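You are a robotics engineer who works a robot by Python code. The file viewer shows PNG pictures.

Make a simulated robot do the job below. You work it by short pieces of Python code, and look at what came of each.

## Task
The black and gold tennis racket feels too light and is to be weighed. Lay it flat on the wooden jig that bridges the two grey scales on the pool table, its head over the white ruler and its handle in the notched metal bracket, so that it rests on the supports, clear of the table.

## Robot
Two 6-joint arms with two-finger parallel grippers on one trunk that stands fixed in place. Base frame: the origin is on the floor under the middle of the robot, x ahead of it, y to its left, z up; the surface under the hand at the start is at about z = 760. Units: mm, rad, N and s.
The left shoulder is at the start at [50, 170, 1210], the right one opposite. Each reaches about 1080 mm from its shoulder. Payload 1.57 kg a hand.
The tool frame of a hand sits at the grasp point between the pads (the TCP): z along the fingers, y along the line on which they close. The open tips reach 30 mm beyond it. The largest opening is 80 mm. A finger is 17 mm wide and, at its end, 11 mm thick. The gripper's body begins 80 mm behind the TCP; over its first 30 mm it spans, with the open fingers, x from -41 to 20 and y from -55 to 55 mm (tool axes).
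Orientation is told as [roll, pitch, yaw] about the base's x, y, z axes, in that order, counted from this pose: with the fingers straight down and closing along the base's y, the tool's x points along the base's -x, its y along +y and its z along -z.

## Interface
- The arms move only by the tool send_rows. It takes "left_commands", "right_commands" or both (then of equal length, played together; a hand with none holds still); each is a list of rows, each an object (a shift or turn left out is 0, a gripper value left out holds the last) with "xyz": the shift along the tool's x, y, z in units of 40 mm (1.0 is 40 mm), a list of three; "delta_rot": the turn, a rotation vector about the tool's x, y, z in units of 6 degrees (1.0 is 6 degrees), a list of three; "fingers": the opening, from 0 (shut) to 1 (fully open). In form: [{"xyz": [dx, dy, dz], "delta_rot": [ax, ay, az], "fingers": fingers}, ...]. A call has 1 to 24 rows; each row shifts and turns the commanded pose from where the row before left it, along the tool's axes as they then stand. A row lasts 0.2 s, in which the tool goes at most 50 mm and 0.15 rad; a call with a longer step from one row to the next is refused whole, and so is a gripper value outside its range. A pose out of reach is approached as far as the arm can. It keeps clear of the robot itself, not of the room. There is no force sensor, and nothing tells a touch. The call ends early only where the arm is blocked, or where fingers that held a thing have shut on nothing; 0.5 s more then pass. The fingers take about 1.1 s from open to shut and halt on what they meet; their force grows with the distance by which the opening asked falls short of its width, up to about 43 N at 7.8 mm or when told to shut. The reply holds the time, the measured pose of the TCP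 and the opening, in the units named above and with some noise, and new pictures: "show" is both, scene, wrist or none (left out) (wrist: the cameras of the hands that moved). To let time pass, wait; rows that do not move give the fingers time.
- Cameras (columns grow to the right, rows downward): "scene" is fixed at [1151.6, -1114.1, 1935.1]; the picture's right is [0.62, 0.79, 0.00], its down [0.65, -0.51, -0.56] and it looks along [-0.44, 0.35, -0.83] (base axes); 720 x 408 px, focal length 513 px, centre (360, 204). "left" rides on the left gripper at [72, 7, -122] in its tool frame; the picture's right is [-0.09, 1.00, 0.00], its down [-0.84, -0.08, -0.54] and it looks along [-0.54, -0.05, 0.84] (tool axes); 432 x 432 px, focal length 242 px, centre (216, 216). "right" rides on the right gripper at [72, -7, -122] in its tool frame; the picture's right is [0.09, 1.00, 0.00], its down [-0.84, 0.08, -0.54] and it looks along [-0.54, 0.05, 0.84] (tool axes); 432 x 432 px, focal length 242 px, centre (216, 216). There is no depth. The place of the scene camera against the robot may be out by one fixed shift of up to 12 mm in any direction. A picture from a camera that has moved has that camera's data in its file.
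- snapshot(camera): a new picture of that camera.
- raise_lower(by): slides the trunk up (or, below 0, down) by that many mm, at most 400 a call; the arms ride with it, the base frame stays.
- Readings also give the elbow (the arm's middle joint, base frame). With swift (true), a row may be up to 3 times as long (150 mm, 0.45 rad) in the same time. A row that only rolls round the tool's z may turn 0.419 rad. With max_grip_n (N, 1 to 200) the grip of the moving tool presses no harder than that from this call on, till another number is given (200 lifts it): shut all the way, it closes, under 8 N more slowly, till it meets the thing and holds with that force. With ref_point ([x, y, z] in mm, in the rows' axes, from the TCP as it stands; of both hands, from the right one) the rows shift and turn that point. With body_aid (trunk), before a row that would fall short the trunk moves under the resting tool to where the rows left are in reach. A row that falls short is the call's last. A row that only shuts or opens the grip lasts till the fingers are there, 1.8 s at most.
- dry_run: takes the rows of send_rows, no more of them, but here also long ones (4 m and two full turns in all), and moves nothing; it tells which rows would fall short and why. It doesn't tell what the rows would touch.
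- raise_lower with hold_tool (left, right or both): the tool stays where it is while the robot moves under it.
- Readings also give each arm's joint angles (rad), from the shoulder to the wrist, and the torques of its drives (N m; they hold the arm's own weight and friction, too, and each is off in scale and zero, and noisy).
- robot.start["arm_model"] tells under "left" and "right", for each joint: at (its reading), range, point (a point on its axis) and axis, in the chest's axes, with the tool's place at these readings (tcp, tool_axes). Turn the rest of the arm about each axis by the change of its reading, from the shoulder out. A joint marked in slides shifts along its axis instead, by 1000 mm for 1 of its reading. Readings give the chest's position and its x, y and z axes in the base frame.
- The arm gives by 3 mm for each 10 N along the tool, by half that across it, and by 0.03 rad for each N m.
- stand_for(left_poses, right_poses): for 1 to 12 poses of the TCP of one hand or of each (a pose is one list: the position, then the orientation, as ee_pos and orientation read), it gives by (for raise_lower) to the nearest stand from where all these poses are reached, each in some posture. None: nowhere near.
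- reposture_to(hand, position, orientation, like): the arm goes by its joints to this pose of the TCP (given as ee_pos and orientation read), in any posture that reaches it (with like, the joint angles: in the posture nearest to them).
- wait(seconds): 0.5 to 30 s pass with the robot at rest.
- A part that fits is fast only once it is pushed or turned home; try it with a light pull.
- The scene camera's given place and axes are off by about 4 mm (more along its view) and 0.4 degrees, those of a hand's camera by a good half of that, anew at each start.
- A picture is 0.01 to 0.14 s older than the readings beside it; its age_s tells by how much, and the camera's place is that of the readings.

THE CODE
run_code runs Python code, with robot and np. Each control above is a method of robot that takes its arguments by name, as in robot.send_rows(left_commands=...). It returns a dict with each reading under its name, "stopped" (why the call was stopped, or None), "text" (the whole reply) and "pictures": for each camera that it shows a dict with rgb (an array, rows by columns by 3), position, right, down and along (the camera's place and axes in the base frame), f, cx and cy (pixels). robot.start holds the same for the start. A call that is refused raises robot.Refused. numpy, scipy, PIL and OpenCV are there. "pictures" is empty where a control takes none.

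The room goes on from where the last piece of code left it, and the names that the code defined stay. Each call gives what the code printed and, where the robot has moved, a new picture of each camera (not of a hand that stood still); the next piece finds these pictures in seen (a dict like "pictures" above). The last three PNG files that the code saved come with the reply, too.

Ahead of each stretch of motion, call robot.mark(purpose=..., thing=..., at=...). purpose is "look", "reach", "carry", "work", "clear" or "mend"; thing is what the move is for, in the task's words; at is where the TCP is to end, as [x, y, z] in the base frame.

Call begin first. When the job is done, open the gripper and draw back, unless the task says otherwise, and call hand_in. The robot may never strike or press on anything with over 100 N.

Request:
begin()

```text
The code runs in /workdir/runs/start0.
time: 0.0
left_ee_pos: [792.6, 168.3, 988.0]
left_orientation: [0.001, 0.0, 0.001]
left_width: 80.1
left_joint angles: [0.0, 0.0, 0.155, 0.187, 0.0, -1.571, 0.0]
left_joint torques: [0.04, 0.01, -0.09, 0.03, 0.0, -0.03, 0.0]
left_elbow: [690.9, 166.8, 1209.9]
right_ee_pos: [507.2, -622.1, 988.7]
right_orientation: [0.001, -0.003, 0.001]
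right_width: 79.7
right_joint angles: [0.78, 0.0, 0.112, 0.131, 0.002, -1.569, -0.78]
right_joint torques: [-0.03, 0.03, -0.02, 0.23, -0.01, -0.01, 0.0]
right_elbow: [435.7, -548.9, 1211.1]
trunk travel left (down, up): [-715.0, 255.0]
chest position: [1.1, -1.0, 1209.5]
chest axes: [[1.0, -0.0002, -0.0006], [0.0002, 1.0, 0.0006], [0.0006, -0.0006, 1.0]]
at 0 s; pictures: scene, right, left
```

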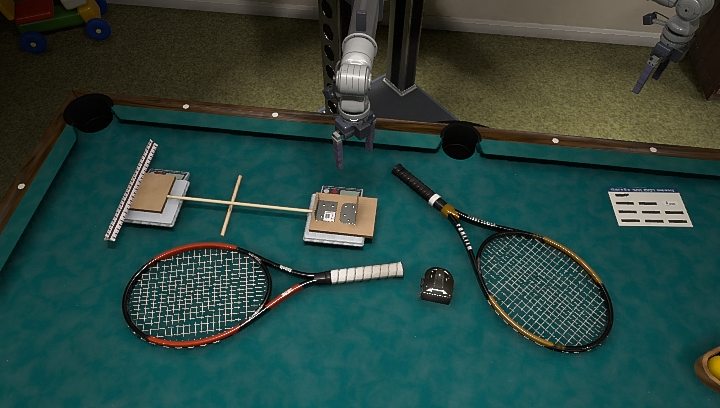

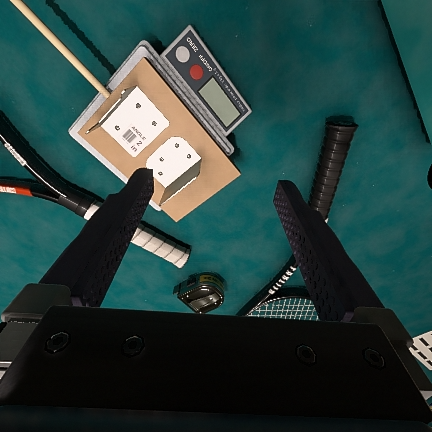

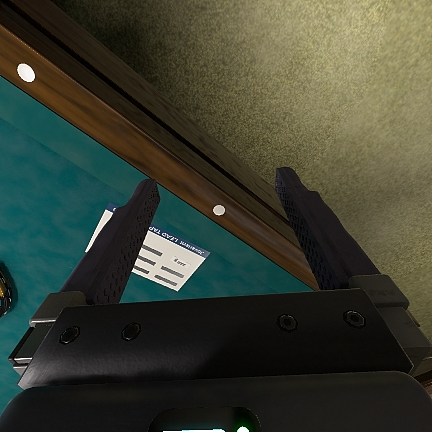

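```python
from PIL import Image
import json
s=robot.start
print(s.keys())
for k,v in s['pictures'].items():
    print(k,{a:(b if a!='rgb' else b.shape) for a,b in v.items()})
print(json.dumps(s['arm_model'],default=str)[:4000])
def crop(pic,box,sc,name):
    im=Image.fromarray(np.asarray(pic['rgb']).astype(np.uint8)).crop(box)
    im=im.resize((im.width*sc,im.height*sc),Image.BICUBIC); im.save(name)
P0=s['pictures']
crop(P0['scene'],(90,120,400,270),5,'a.png')
crop(P0['scene'],(370,140,640,370),5,'b.png')
crop(P0['right'],(0,0,432,432),3,'c.png')
```

```text
dict_keys(['stopped', 'text', 'time', 'left_ee_pos', 'left_orientation', 'left_width', 'left_joint angles', 'left_joint torques', 'left_elbow', 'right_ee_pos', 'right_orientation', 'right_width', 'right_joint angles', 'right_joint torques', 'right_elbow', 'trunk travel left (down, up)', 'chest position', 'chest axes', 'pictures', 'arm_model'])
scene {'position': array([ 1151.6, -1114.1,  1935.1]), 'right': array([0.619 , 0.7854, 0.    ]), 'down': array([ 0.6496, -0.512 , -0.5621]), 'along': array([-0.4415,  0.3479, -0.8271]), 'f': 513.2, 'cx': 360.0, 'cy': 204.0, 'age_s': 0.03, 'rgb': (408, 720, 3)}
right {'position': array([ 434.4, -629.2, 1109.8]), 'right': array([-0.0927,  0.9957,  0.001 ]), 'down': array([0.8363, 0.0773, 0.5428]), 'along': array([ 0.5403,  0.0512, -0.8399]), 'f': 242.5, 'cx': 216.0, 'cy': 216.0, 'age_s': 0.024, 'rgb': (432, 432, 3)}
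left {'position': array([ 720.4,  176.2, 1109.9]), 'right': array([9.270e-02, 9.957e-01, 3.000e-04]), 'down': array([ 0.8369, -0.078 ,  0.5417]), 'along': array([ 0.5394, -0.0499, -0.8405]), 'f': 242.5, 'cx': 216.0, 'cy': 216.0, 'age_s': 0.042, 'rgb': (432, 432, 3)}
{"left": {"at": [0.0, 0.0, 0.15516, 0.18745, 0.0, -1.5708, 0.0], "range": [[-1.8675, 1.8675], [0.0, 0.0], [0.0, 0.24435], [0.0, 0.24435], [-2.86234, 2.86234], [-2.00713, 2.00713], [-3.00197, 3.00197]], "point": [[49.4, 170.7, -109.4], [49.3, 170.8, 0.6], [484.4, 170.8, 0.8], [691.9, 170.8, 1.0], [691.9, 170.8, 1.0], [791.9, 170.8, 1.0], [791.9, 170.7, -64.0]], "axis": [[-0.0006, 0.0006, 1.0], [0.0, 0.0, 0.0], [1.0, 0.0, 0.0006], [1.0, 0.0, 0.0006], [-1.0, 0.0, -0.0006], [0.0, -1.0, 0.0006], [-0.0005, 0.0006, 1.0]], "slides": [false, false, true, true, false, false, false], "tcp": [792.0, 170.6, -219.0], "tool_axes": [[-1.0, 0.0001, -0.0005], [0.0001, 1.0, -0.0006], [0.0005, -0.0006, -1.0]]}, "right": {"at": [0.77964, 0.0, 0.11135, 0.1302, 0.00087, -1.56923, -0.78016], "range": [[-1.8675, 1.8675], [0.0, 0.0], [0.0, 0.24435], [0.0, 0.24435], [-2.86234, 2.86234], [-2.00713, 2.00713], [-3.00197, 3.00197]], "point": [[49.4, -169.3, -109.2], [49.3, -169.2, 0.8], [327.6, -444.4, 1.1], [434.4, -549.9, 1.3], [434.4, -549.9, 1.3], [505.5, -620.2, 1.4], [505.6, -620.3, -63.6]], "axis": [[0.0006, -0.0006, -1.0], [0.0, 0.0, 0.0], [0.7111, -0.7031, 0.0008], [0.7111, -0.7031, 0.0008], [0.7111, -0.7031, 0.0008], [-0.7031, -0.7111, -0.0008], [0.0024, -0.0011, -1.0]], "slides": [false, false, true, true, false, false, false], "tcp": [506.0, -620.5, -218.6], "tool_axes": [[-1.0, -0.0005, -0.0024], [-0.0005, 1.0, -0.0011], [0.0024, -0.0011, -1.0]]}}
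at 0 s; pictures: a.png, b.png, c.png
```

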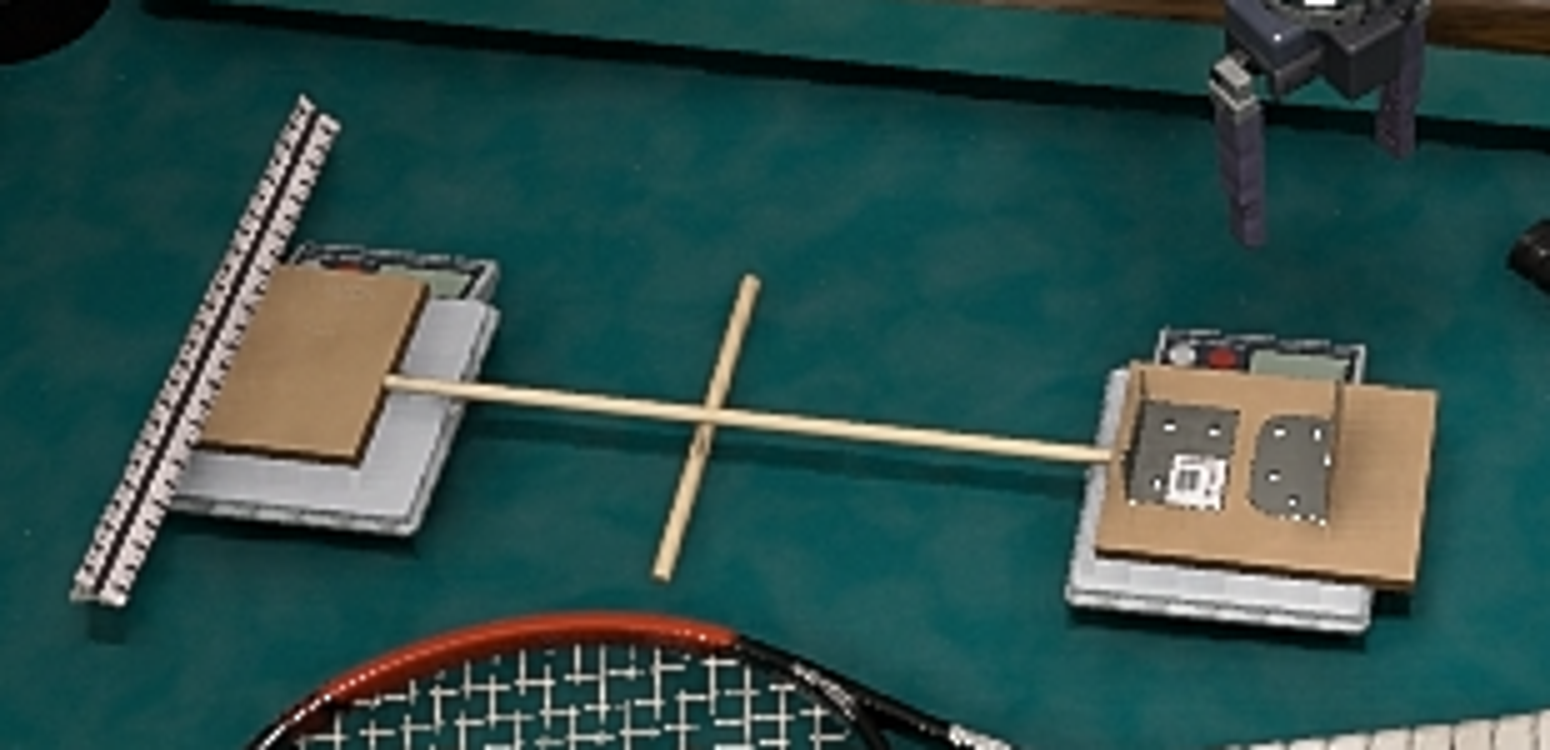

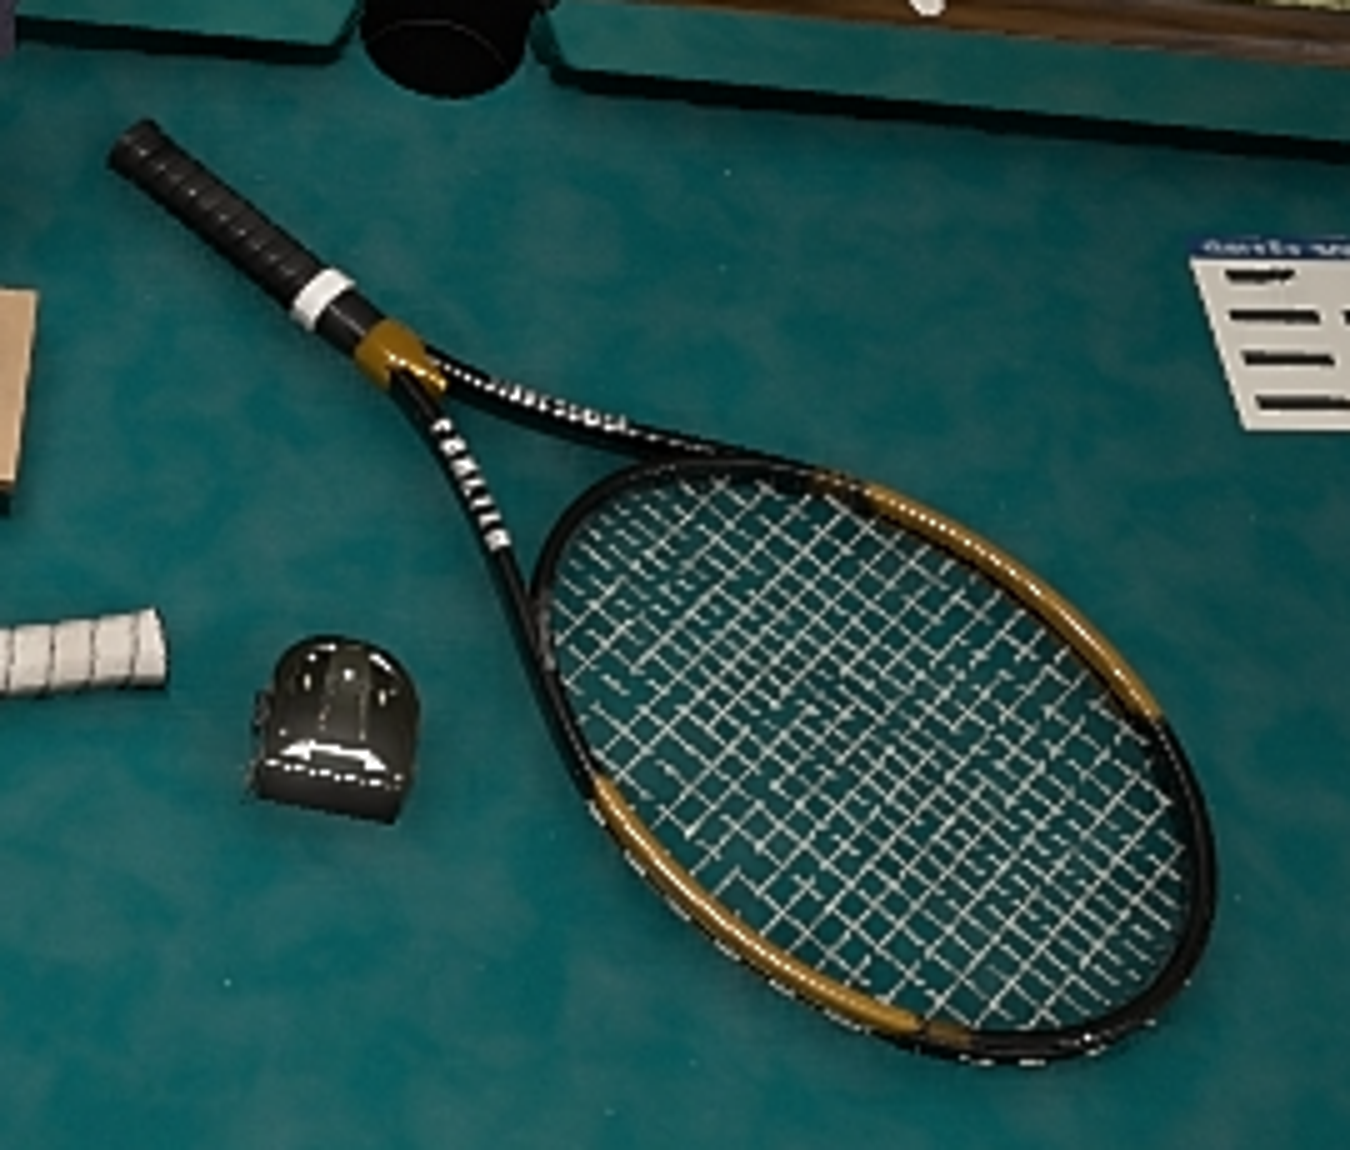

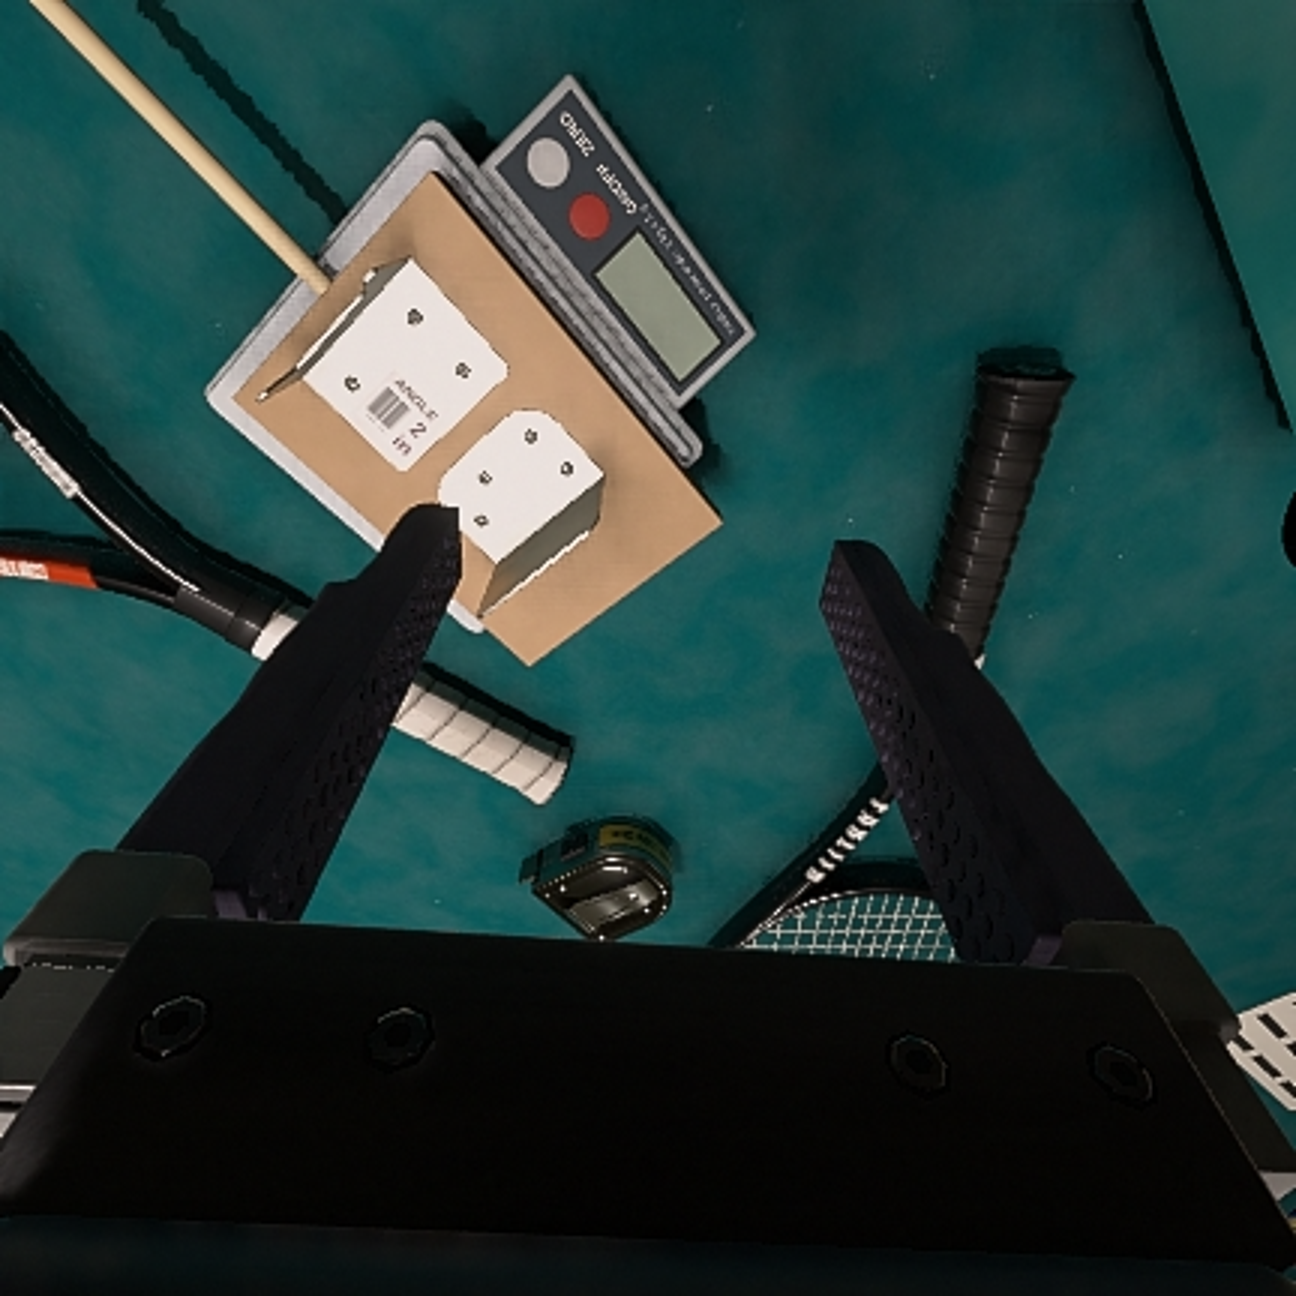

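```python
def avg(cam,n=8):
    ps=[robot.snapshot(camera=cam)['pictures'][cam] for i in range(n)]
    p=dict(ps[0]); p['rgb']=np.mean([np.asarray(q['rgb'],float) for q in ps],0)
    for k in ['position','right','down','along']:
        p[k]=np.mean([q[k] for q in ps],0)
    return p
S0=avg('scene'); R0=avg('right'); L0=avg('left',4)
from PIL import ImageDraw
def crop(pic,box,sc,name,gam=1.0,pts=None,grid=10):
    a=np.clip(np.asarray(pic['rgb'],float)/255,0,1)**gam*255
    im=Image.fromarray(a.astype(np.uint8)).crop(box)
    im=im.resize((im.width*sc,im.height*sc),Image.LANCZOS)
    d=ImageDraw.Draw(im)
    if grid:
        for u in range((box[0]//grid+1)*grid,box[2],grid):
            d.line([((u-box[0])*sc,0),((u-box[0])*sc,8)],fill='yellow'); d.text(((u-box[0])*sc+2,8),str(u),fill='yellow')
        for v in range((box[1]//grid+1)*grid,box[3],grid):
            d.line([(0,(v-box[1])*sc),(8,(v-box[1])*sc)],fill='yellow'); d.text((10,(v-box[1])*sc-4),str(v),fill='yellow')
    if pts is not None:
        for p in pts:
            u,v=proj(pic,p); x=(u-box[0])*sc; y=(v-box[1])*sc
            d.ellipse([x-2,y-2,x+2,y+2],fill='red')
    im.save(name)
def ray(p,u,v):
    d=p['along']+p['right']*(u-p['cx'])/p['f']+p['down']*(v-p['cy'])/p['f']
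    return np.array(p['position'],float),d/np.linalg.norm(d)
def onz(p,u,v,z):
    o,d=ray(p,u,v); return o+d*(z-o[2])/d[2]
def proj(p,X):
    d=np.array(X,float)-p['position']; z=d@p['along']
    return np.array([p['cx']+p['f']*(d@p['right'])/z,p['cy']+p['f']*(d@p['down'])/z])
def tri(*obs):
    A=np.zeros((3,3));b=np.zeros(3);rs=[]
    for p,u,v in obs:
        o,d=ray(p,u,v);M=np.eye(3)-np.outer(d,d);A+=M;b+=M@o;rs.append((o,M))
    X=np.linalg.solve(A,b)
    return X.round(1),[round(float(np.linalg.norm(M@(X-o))),1) for o,M in rs]
np.set_printoptions(suppress=True,precision=3)
crop(S0,(295,175,390,255),14,'a.png')
crop(R0,(60,15,260,230),6,'b.png')
crop(S0,(95,130,255,255),9,'c.png')
print(R0['position'],R0['along'])
```

```text
[ 434.4 -629.2 1109.8] [ 0.54   0.051 -0.84 ]
at 0 s; pictures: a.png, b.png, c.png
```

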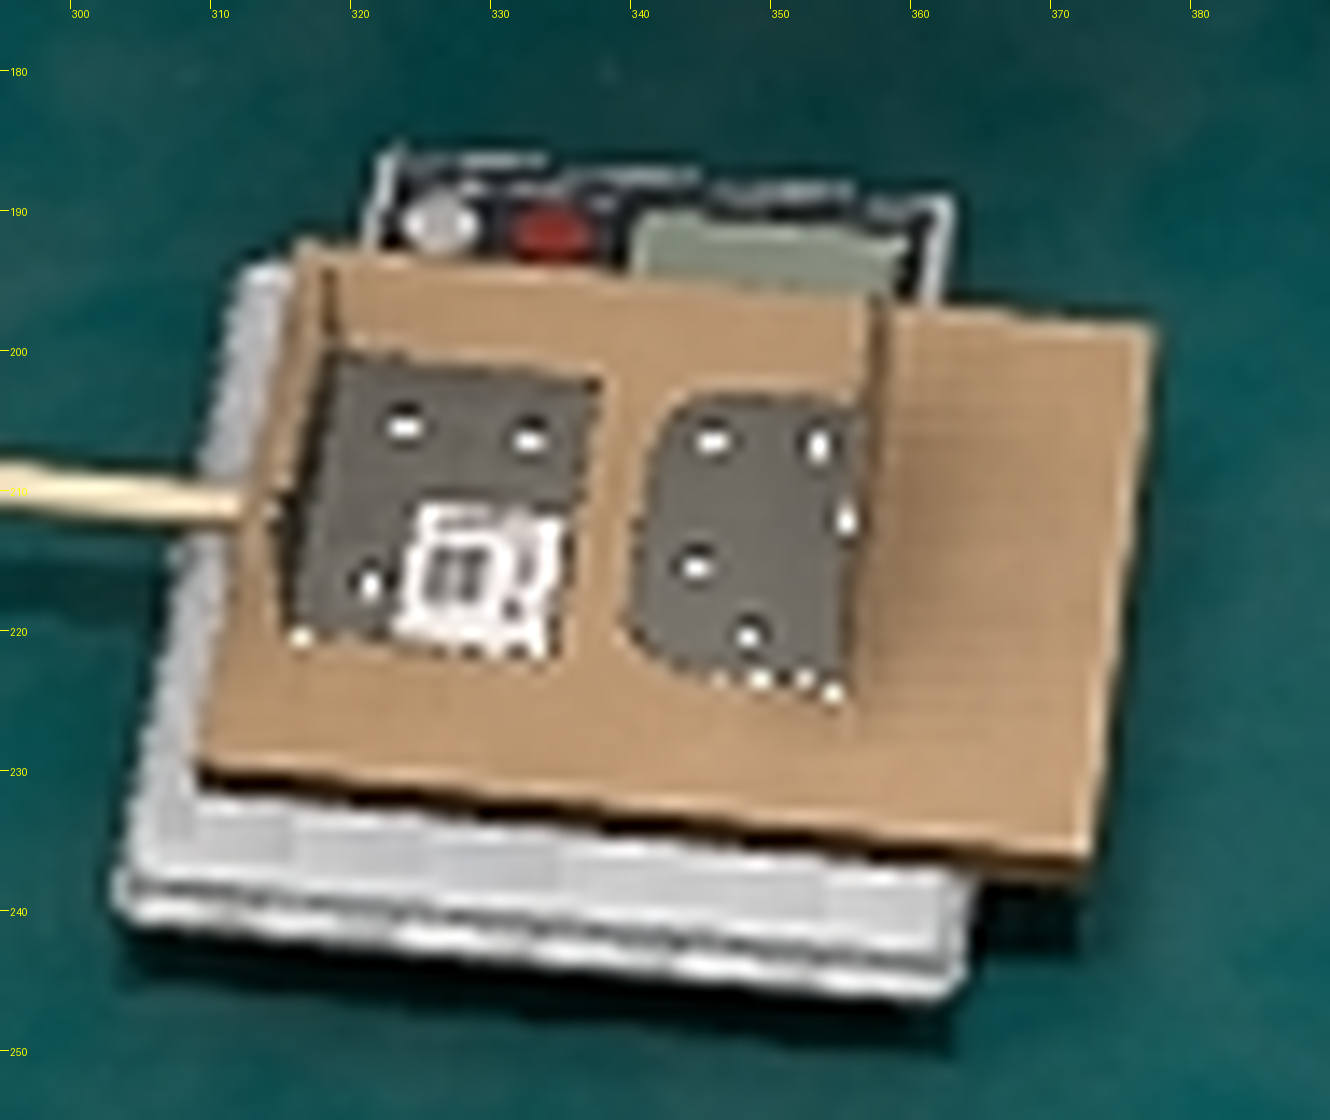

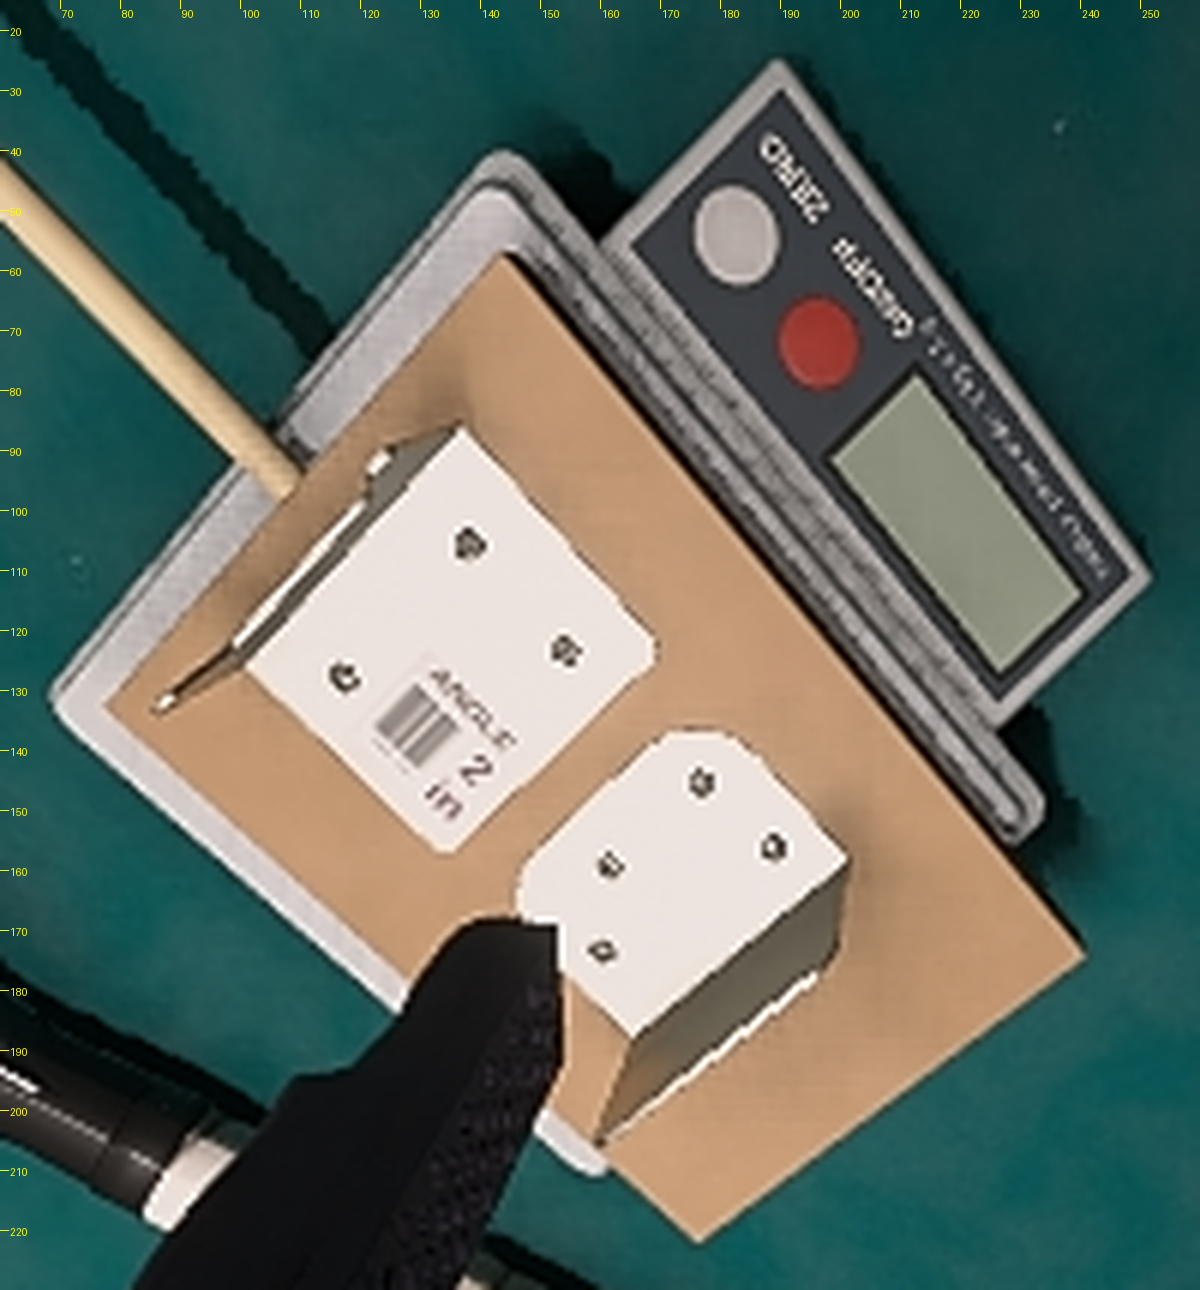

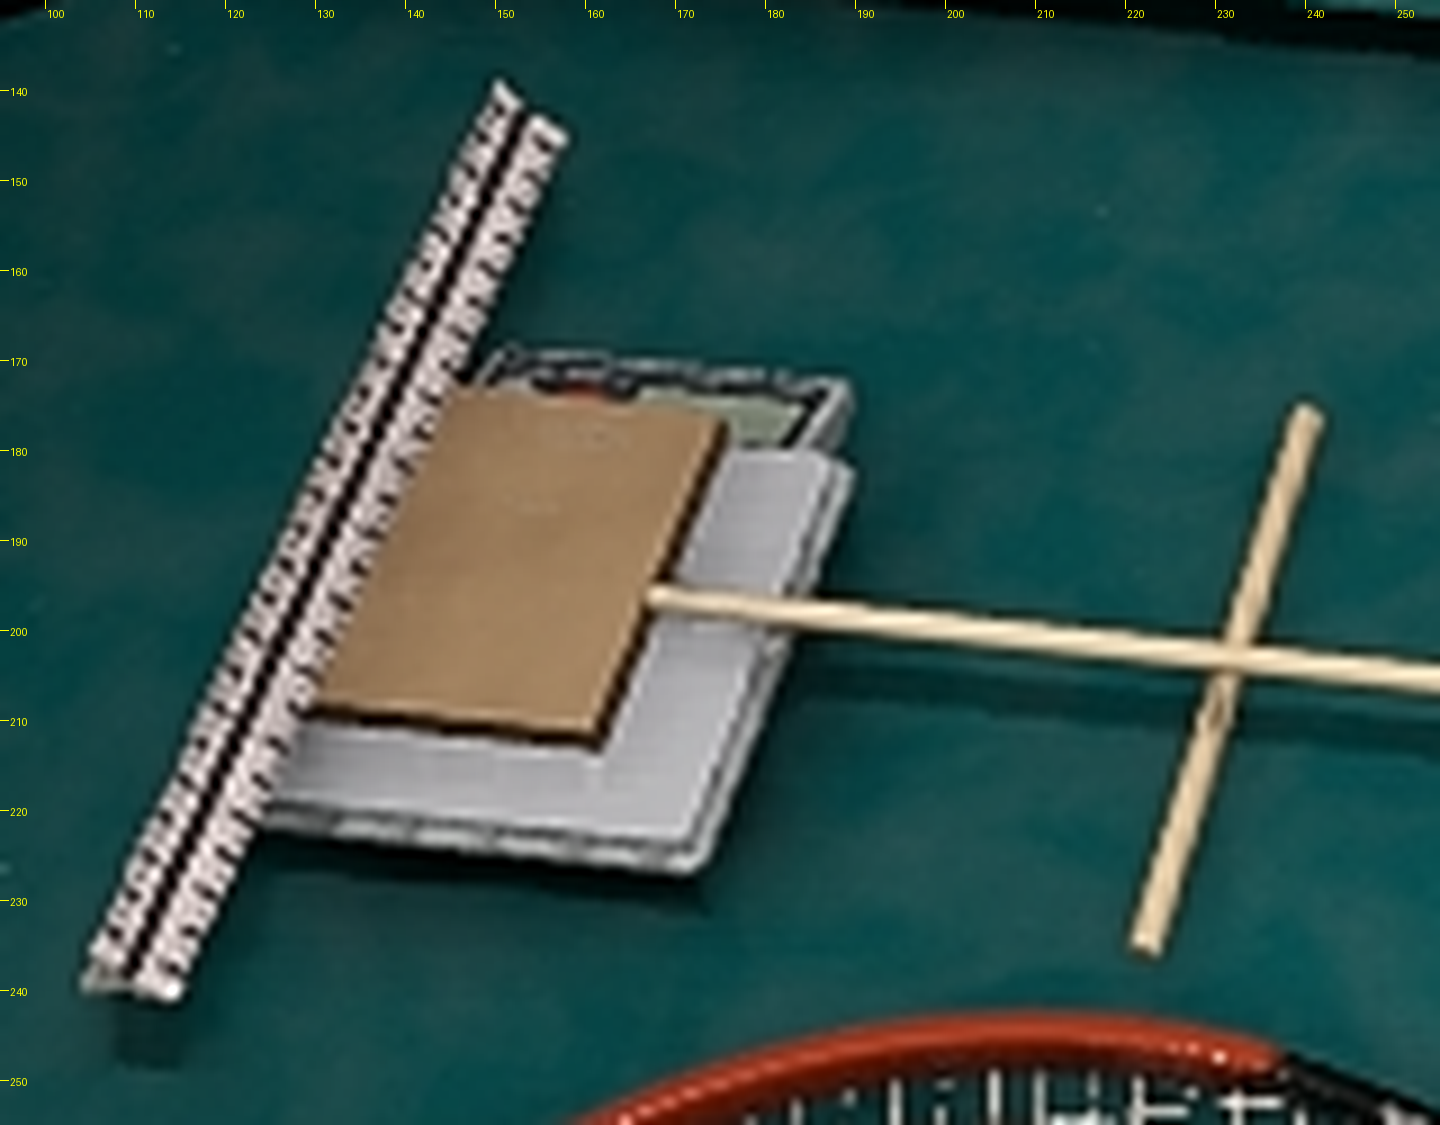

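```python
pairs={'TL':((316.2,192.1),(144.2,57)),'TR':((377.6,198.2),(241,174.5)),'BR':((372.9,236.1),(176.3,222.2)),'BL':((309.1,229.3),(77.3,132.7)),
's1':((323.9,205.5),(138.2,105.7)),'s2':((332.9,206.4),(154.2,123.5)),'s3':((321.6,216.6),(117.3,128)),'s4':((345.9,206.4),(177,145.2)),'s5':((353.5,206.7),(189,156.2)),'s6':((344.7,215.4),(161.7,159)),'s7':((348.5,220.4),(160.3,173.5)),
'red':((334.5,191.6),(196.5,72.2)),'grey':((326.4,191),(182.7,54.2)),'d1':((322.7,185.4),(189.7,24.5)),'d2':((363.1,189),(252.2,111.2))}
for k,(a,b) in pairs.items(): print(k,tri((S0,*a),(R0,*b)))
crop(S0,(380,150,520,290),9,'a.png',gam=0.6)
crop(R0,(230,100,390,330),6,'b.png',gam=0.6)
crop(R0,(75,75,145,145),18,'c.png',gam=1,grid=5)
```

```text
TL (array([ 439.8, -705.5,  798.1]), [0.5, 0.5])
TR (array([ 561.4, -585.4,  801.4]), [2.8, 2.8])
BR (array([ 646.8, -671.7,  803.9]), [2.1, 2.1])
BL (array([ 526.8, -790.9,  802.9]), [1.5, 1.5])
s1 (array([ 489. , -715.4,  799.1]), [0.6, 0.6])
s2 (array([ 506.9, -698. ,  799.6]), [0.1, 0.1])
s3 (array([ 515.9, -742. ,  802.8]), [0.4, 0.4])
s4 (array([ 529.9, -670.7,  801.6]), [1.0, 1.0])
s5 (array([ 542.9, -655.1,  801.2]), [1.1, 1.1])
s6 (array([ 550.2, -690.5,  801.1]), [0.8, 0.8])
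s7 (array([ 569.9, -692.7,  803.1]), [1.0, 1.0])
red (array([ 449.6, -651.6,  764.5]), [0.3, 0.3])
grey (array([ 433.2, -668.4,  763.9]), [0.3, 0.3])
d1 (array([ 404.1, -661.6,  753.7]), [0.8, 0.8])
d2 (array([ 487.8, -576.7,  755.7]), [2.6, 2.6])
at 0 s; pictures: a.png, b.png, c.png
```

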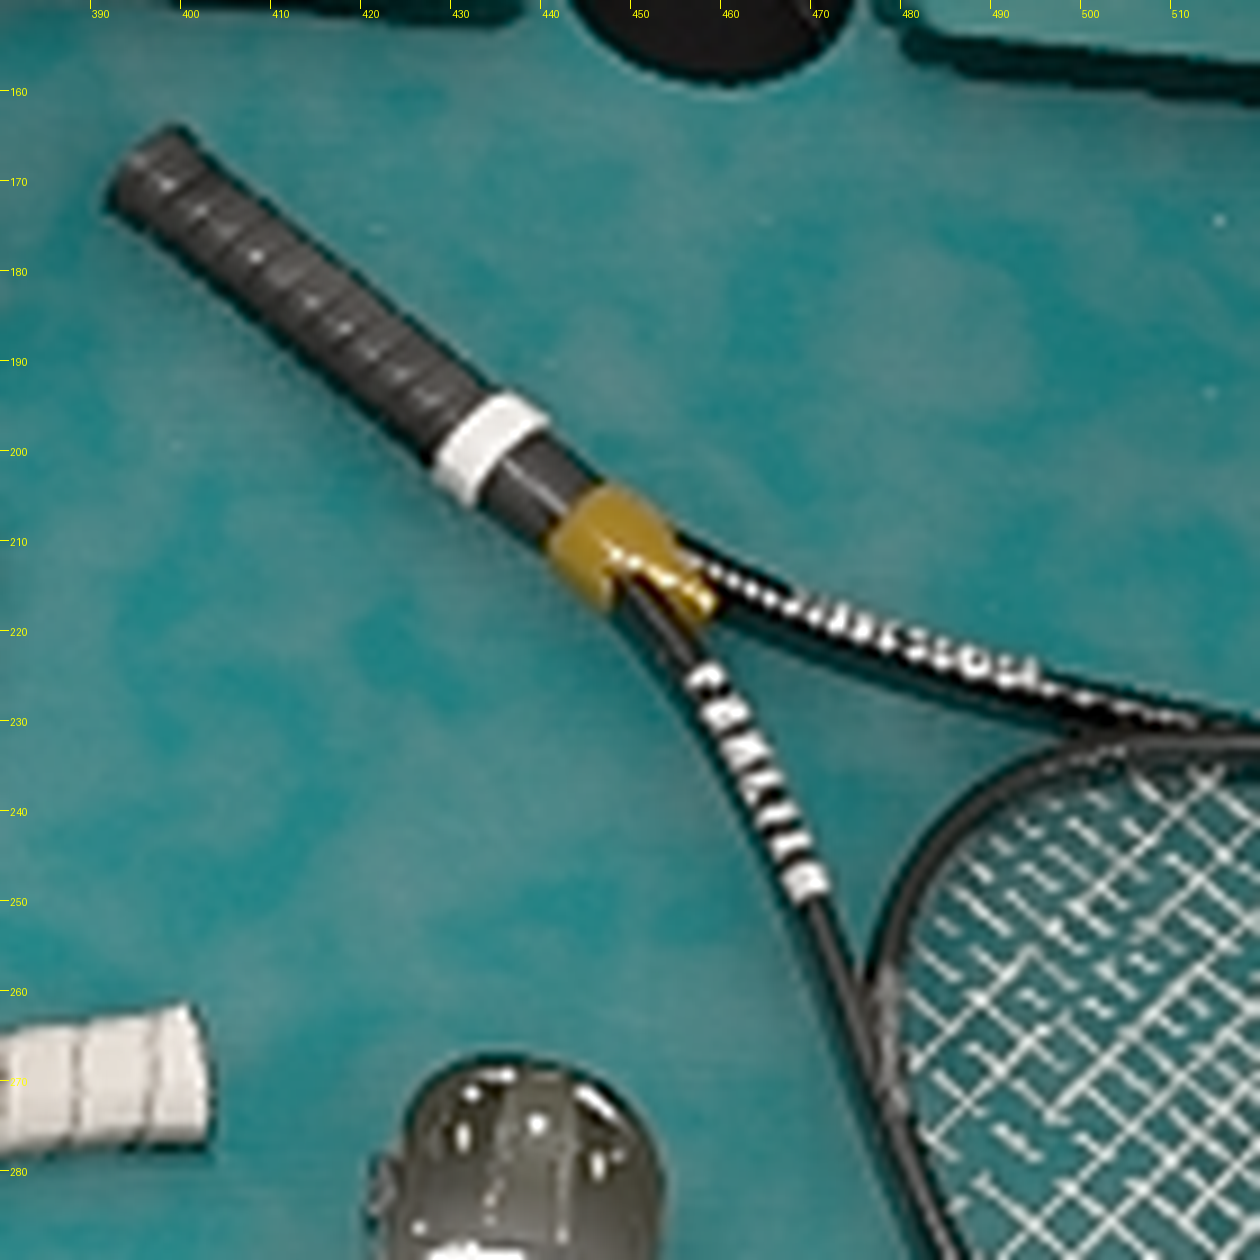

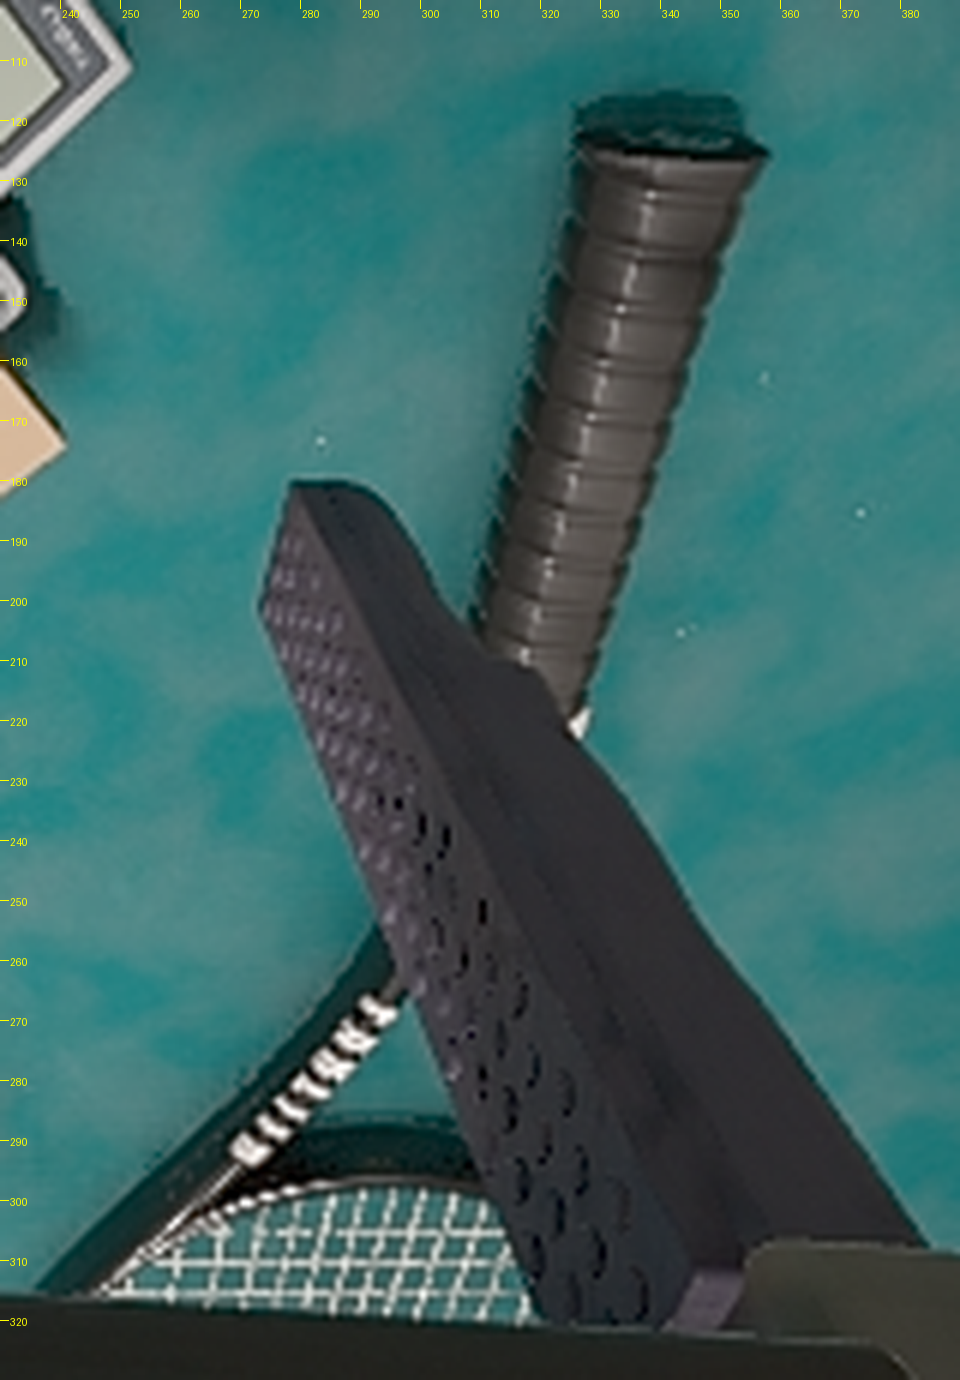

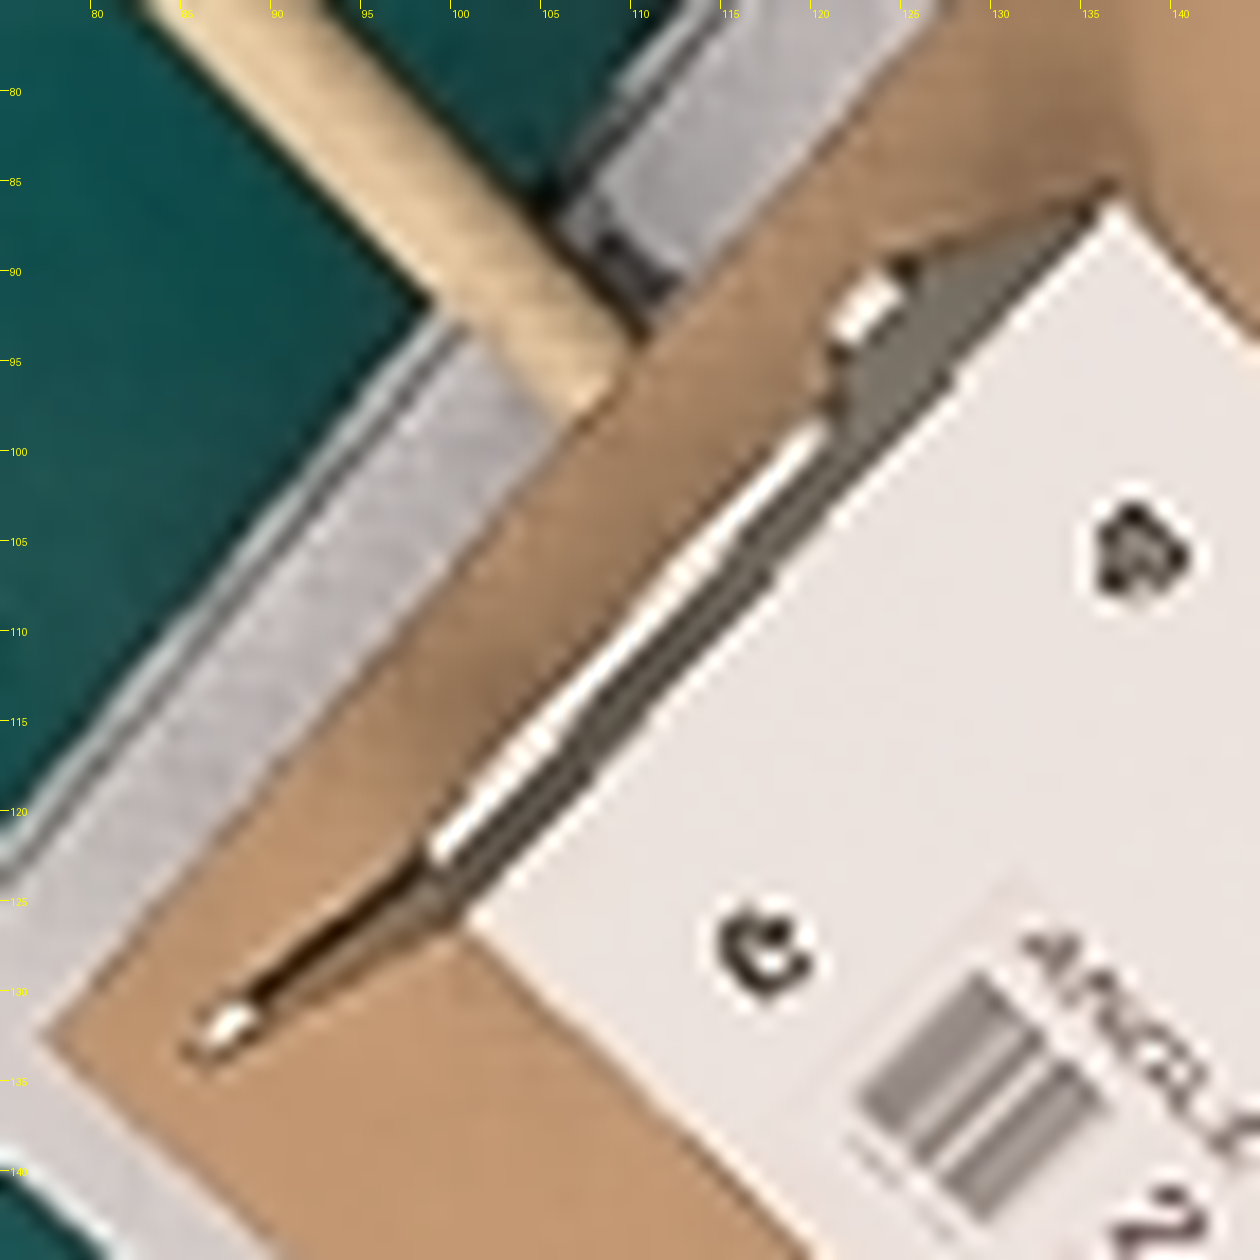

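```python
for uv in [(283.4,173.3),(357.4,162.8),(373.4,185.3),(343.4,205.3),(236.4,36)]:
    print(uv,[proj(S0,onz(R0,*uv,z)).round(1) for z in (740,750,760)])
print(tri((S0,399.7,199.4),(R0,283.4,173.3)),tri((S0,421.9,175.4),(R0,357.4,162.8)),tri((S0,338.6,180),(R0,236.4,36)))
print('letters',tri((S0,458.3,225.2),(R0,293,268)),tri((S0,469.5,247.8),(R0,271.3,291.3)))
from scipy.spatial.transform import Rotation as Rot
B=np.diag([-1.,1,-1])
def Rm(o): return Rot.from_euler('xyz',o).as_matrix()@B
pts=[]
for h in ['left','right']:
    p=np.array(s[h+'_ee_pos']);R=Rm(s[h+'_orientation'])
    for y in (-40,40):
        for x in (-8.5,8.5):
            pts.append(p+R@np.array([x,y,30]))
crop(S0,(320,100,390,180),12,'a.png',gam=0.6,pts=pts)
crop(S0,(620,30,700,110),12,'b.png',gam=0.6,pts=pts)
crop(R0,(110,150,330,250),6,'c.png',gam=0.6,pts=pts[4:])
```

```text
(283.4, 173.3) [array([403.9, 199.9]), array([402.4, 197.6]), array([400.8, 195.2])]
(357.4, 162.8) [array([426.7, 174. ]), array([424.7, 172.3]), array([422.7, 170.6])]
(373.4, 185.3) [array([445.7, 174.4]), array([443.3, 172.7]), array([440.9, 171. ])]
(343.4, 205.3) [array([446.9, 189.7]), array([444.5, 187.6]), array([442. , 185.5])]
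(236.4, 36) [array([339. , 179.5]), array([338.8, 177.7]), array([338.7, 175.8])]
(array([ 574.9, -512.5,  748.3]), [4.6, 4.6]) (array([ 548.2, -403.9,  747.5]), [6.0, 6.0]) (array([ 407.6, -606.5,  737.5]), [0.6, 0.6])
letters (array([ 748.1, -459.1,  778.5]), [5.1, 5.1]) (array([ 815.6, -485.4,  778.9]), [4.8, 4.8])
at 0 s; pictures: a.png, b.png, c.png
```

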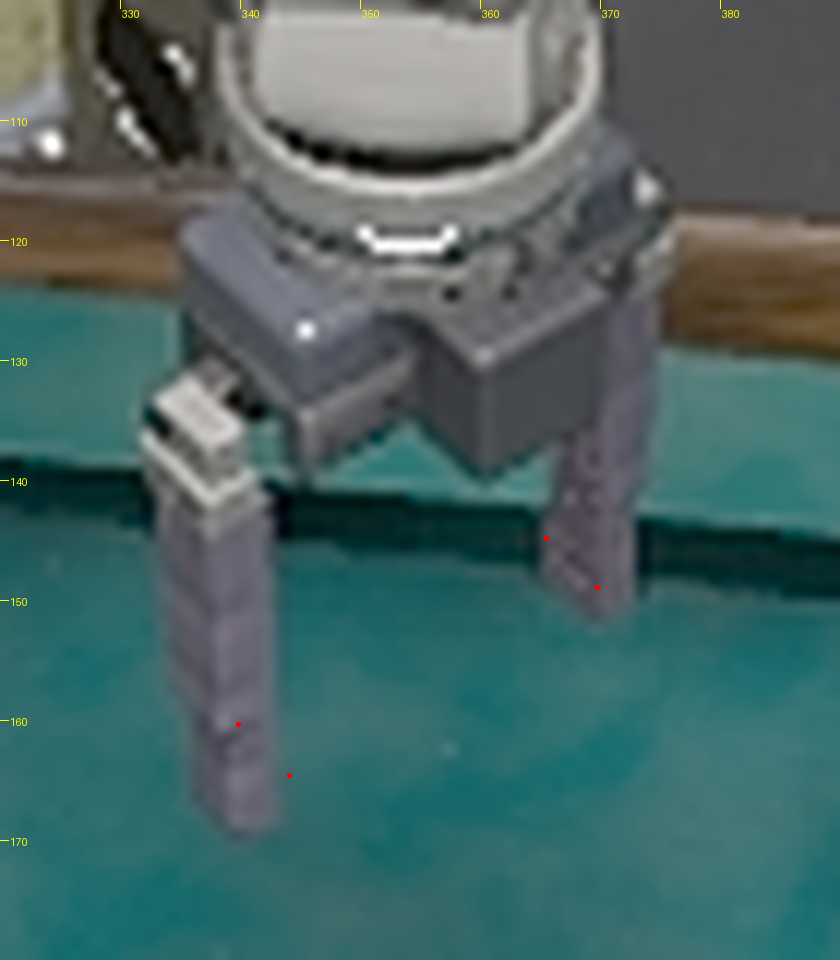

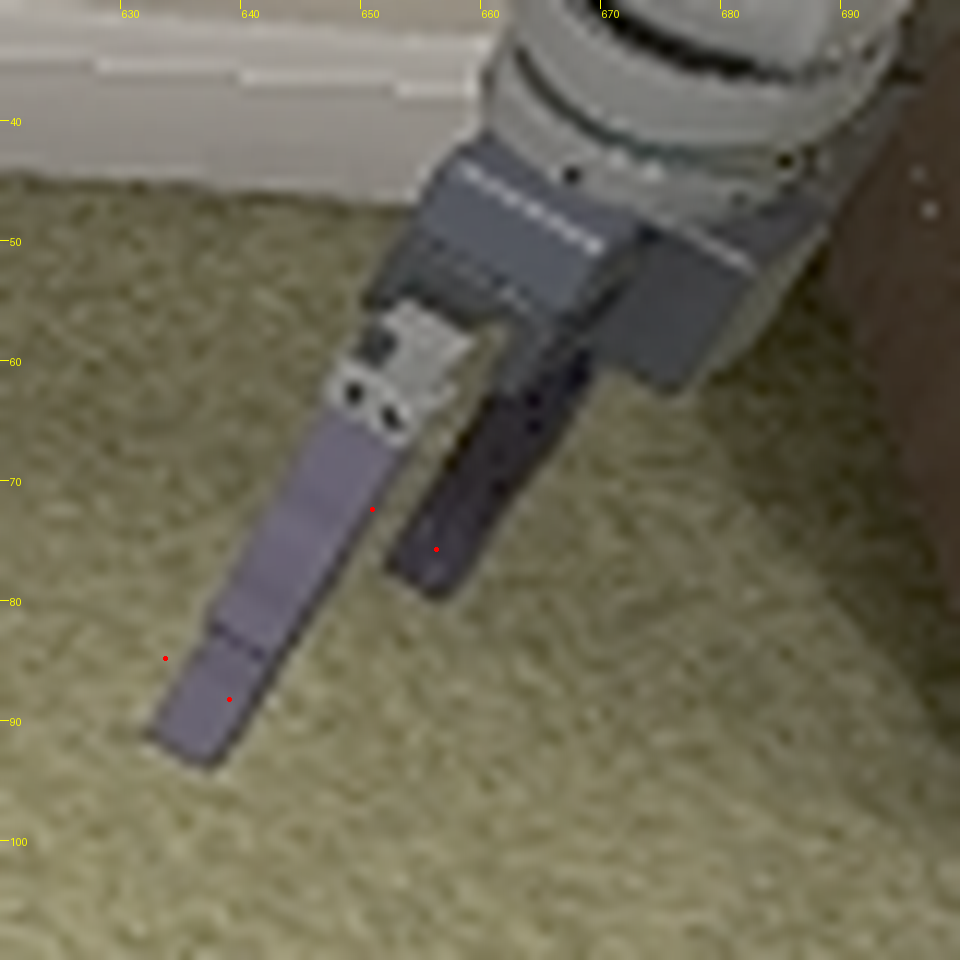

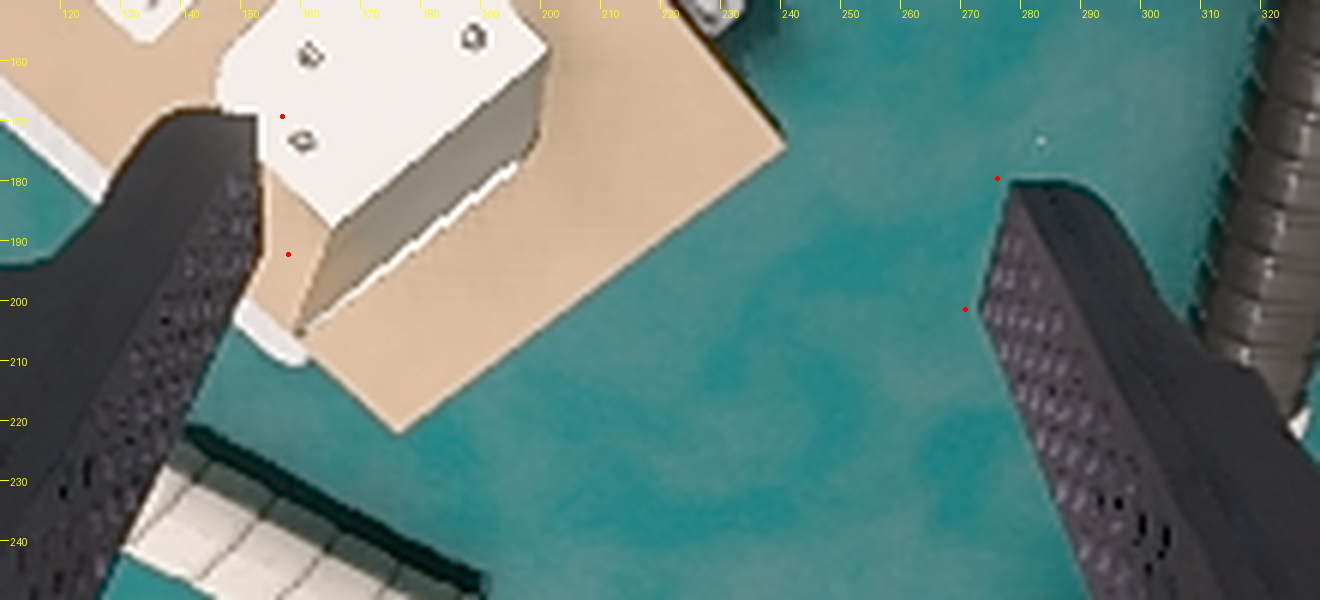

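```python
import cv2
def top(pic,z,xr,yr,res,name,gam=0.7,step=50,pts=None):
    xs=np.arange(xr[0],xr[1],res)+res/2; ys=np.arange(yr[1],yr[0],-res)-res/2
    X,Y=np.meshgrid(xs,ys); D=np.stack([X,Y,np.full_like(X,z)],-1)
    uv=proj(pic,D)
    im=cv2.remap(np.asarray(pic['rgb'],np.float32),(uv[0]-.5).astype(np.float32),(uv[1]-.5).astype(np.float32),cv2.INTER_CUBIC)
    im=Image.fromarray((np.clip(im/255,0,1)**gam*255).astype(np.uint8)); d=ImageDraw.Draw(im)
    for x in range((xr[0]//step+1)*step,xr[1],step):
        d.line([((x-xr[0])/res,0),((x-xr[0])/res,8)],fill='yellow'); d.text(((x-xr[0])/res+2,8),str(x),fill='yellow')
    for y in range((yr[0]//step+1)*step,yr[1],step):
        d.line([(0,(yr[1]-y)/res),(8,(yr[1]-y)/res)],fill='yellow'); d.text((10,(yr[1]-y)/res-4),str(y),fill='yellow')
    if pts is not None:
        for p in pts:
            x=(p[0]-xr[0])/res;y=(yr[1]-p[1])/res; d.ellipse([x-2,y-2,x+2,y+2],fill='red')
    im.save(name)
top(S0,770,(-100,1300),(-1400,300),1.4,'a.png',step=100)
top(L0,800,(600,1100),(-100,400),0.7,'b.png',pts=[(792,168-51),(792,168+51)])
for n in (1,3,5):
    print(robot.dry_run(right_commands=[{'xyz':[0,0,1]}]*n)['text'])
print(robot.dry_run(right_commands=[{'xyz':[0,0,1]}]*5,left_commands=[{'xyz':[0,0.5,1]}]*5)['text'])
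print(robot.stand_for(right_poses=[[800,-430,790,0,0,0.14]])['text'])
print(robot.stand_for(right_poses=[[350,-885,850,0,0,-2.36]])['text'])
```

```text
right hand would fall short: row 1 (row 1: the arm can't take that pose from this posture; short by 39.0 mm and 0.0 rad; no clear posture reaches the last pose from here; with body_aid the robot looks for a place from which the rows are in reach)
right hand would fall short: row 1, 2, 3 (row 1: the arm can't take that pose from this posture; short by 39.0 mm and 0.0 rad; no clear posture reaches the last pose from here; with body_aid the robot looks for a place from which the rows are in reach)
right hand would fall short: row 1, 2, 3, 4, 5 (row 1: the arm can't take that pose from this posture; short by 39.0 mm and 0.0 rad; the last pose is in reach with the trunk moved by -200.0 mm; with body_aid the robot looks for a place from which the rows are in reach)
left hand would fall short: row 1, 2, 3, 4, 5 (row 1: the arm can't take that pose from this posture; short by 44.0 mm and 0.0 rad; the last pose is in reach with the trunk moved by -200.0 mm; with body_aid the robot looks for a place from which the rows are in reach)
right hand would fall short: row 1, 2, 3, 4, 5 (row 1: the arm can't take that pose from this posture; short by 39.0 mm and 0.0 rad; the last pose is in reach with the trunk moved by -200.0 mm; with body_aid the robot looks for a place from which the rows are in reach)
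by: -200.0
by: None
at 0 s; pictures: scene, a.png, b.png
```

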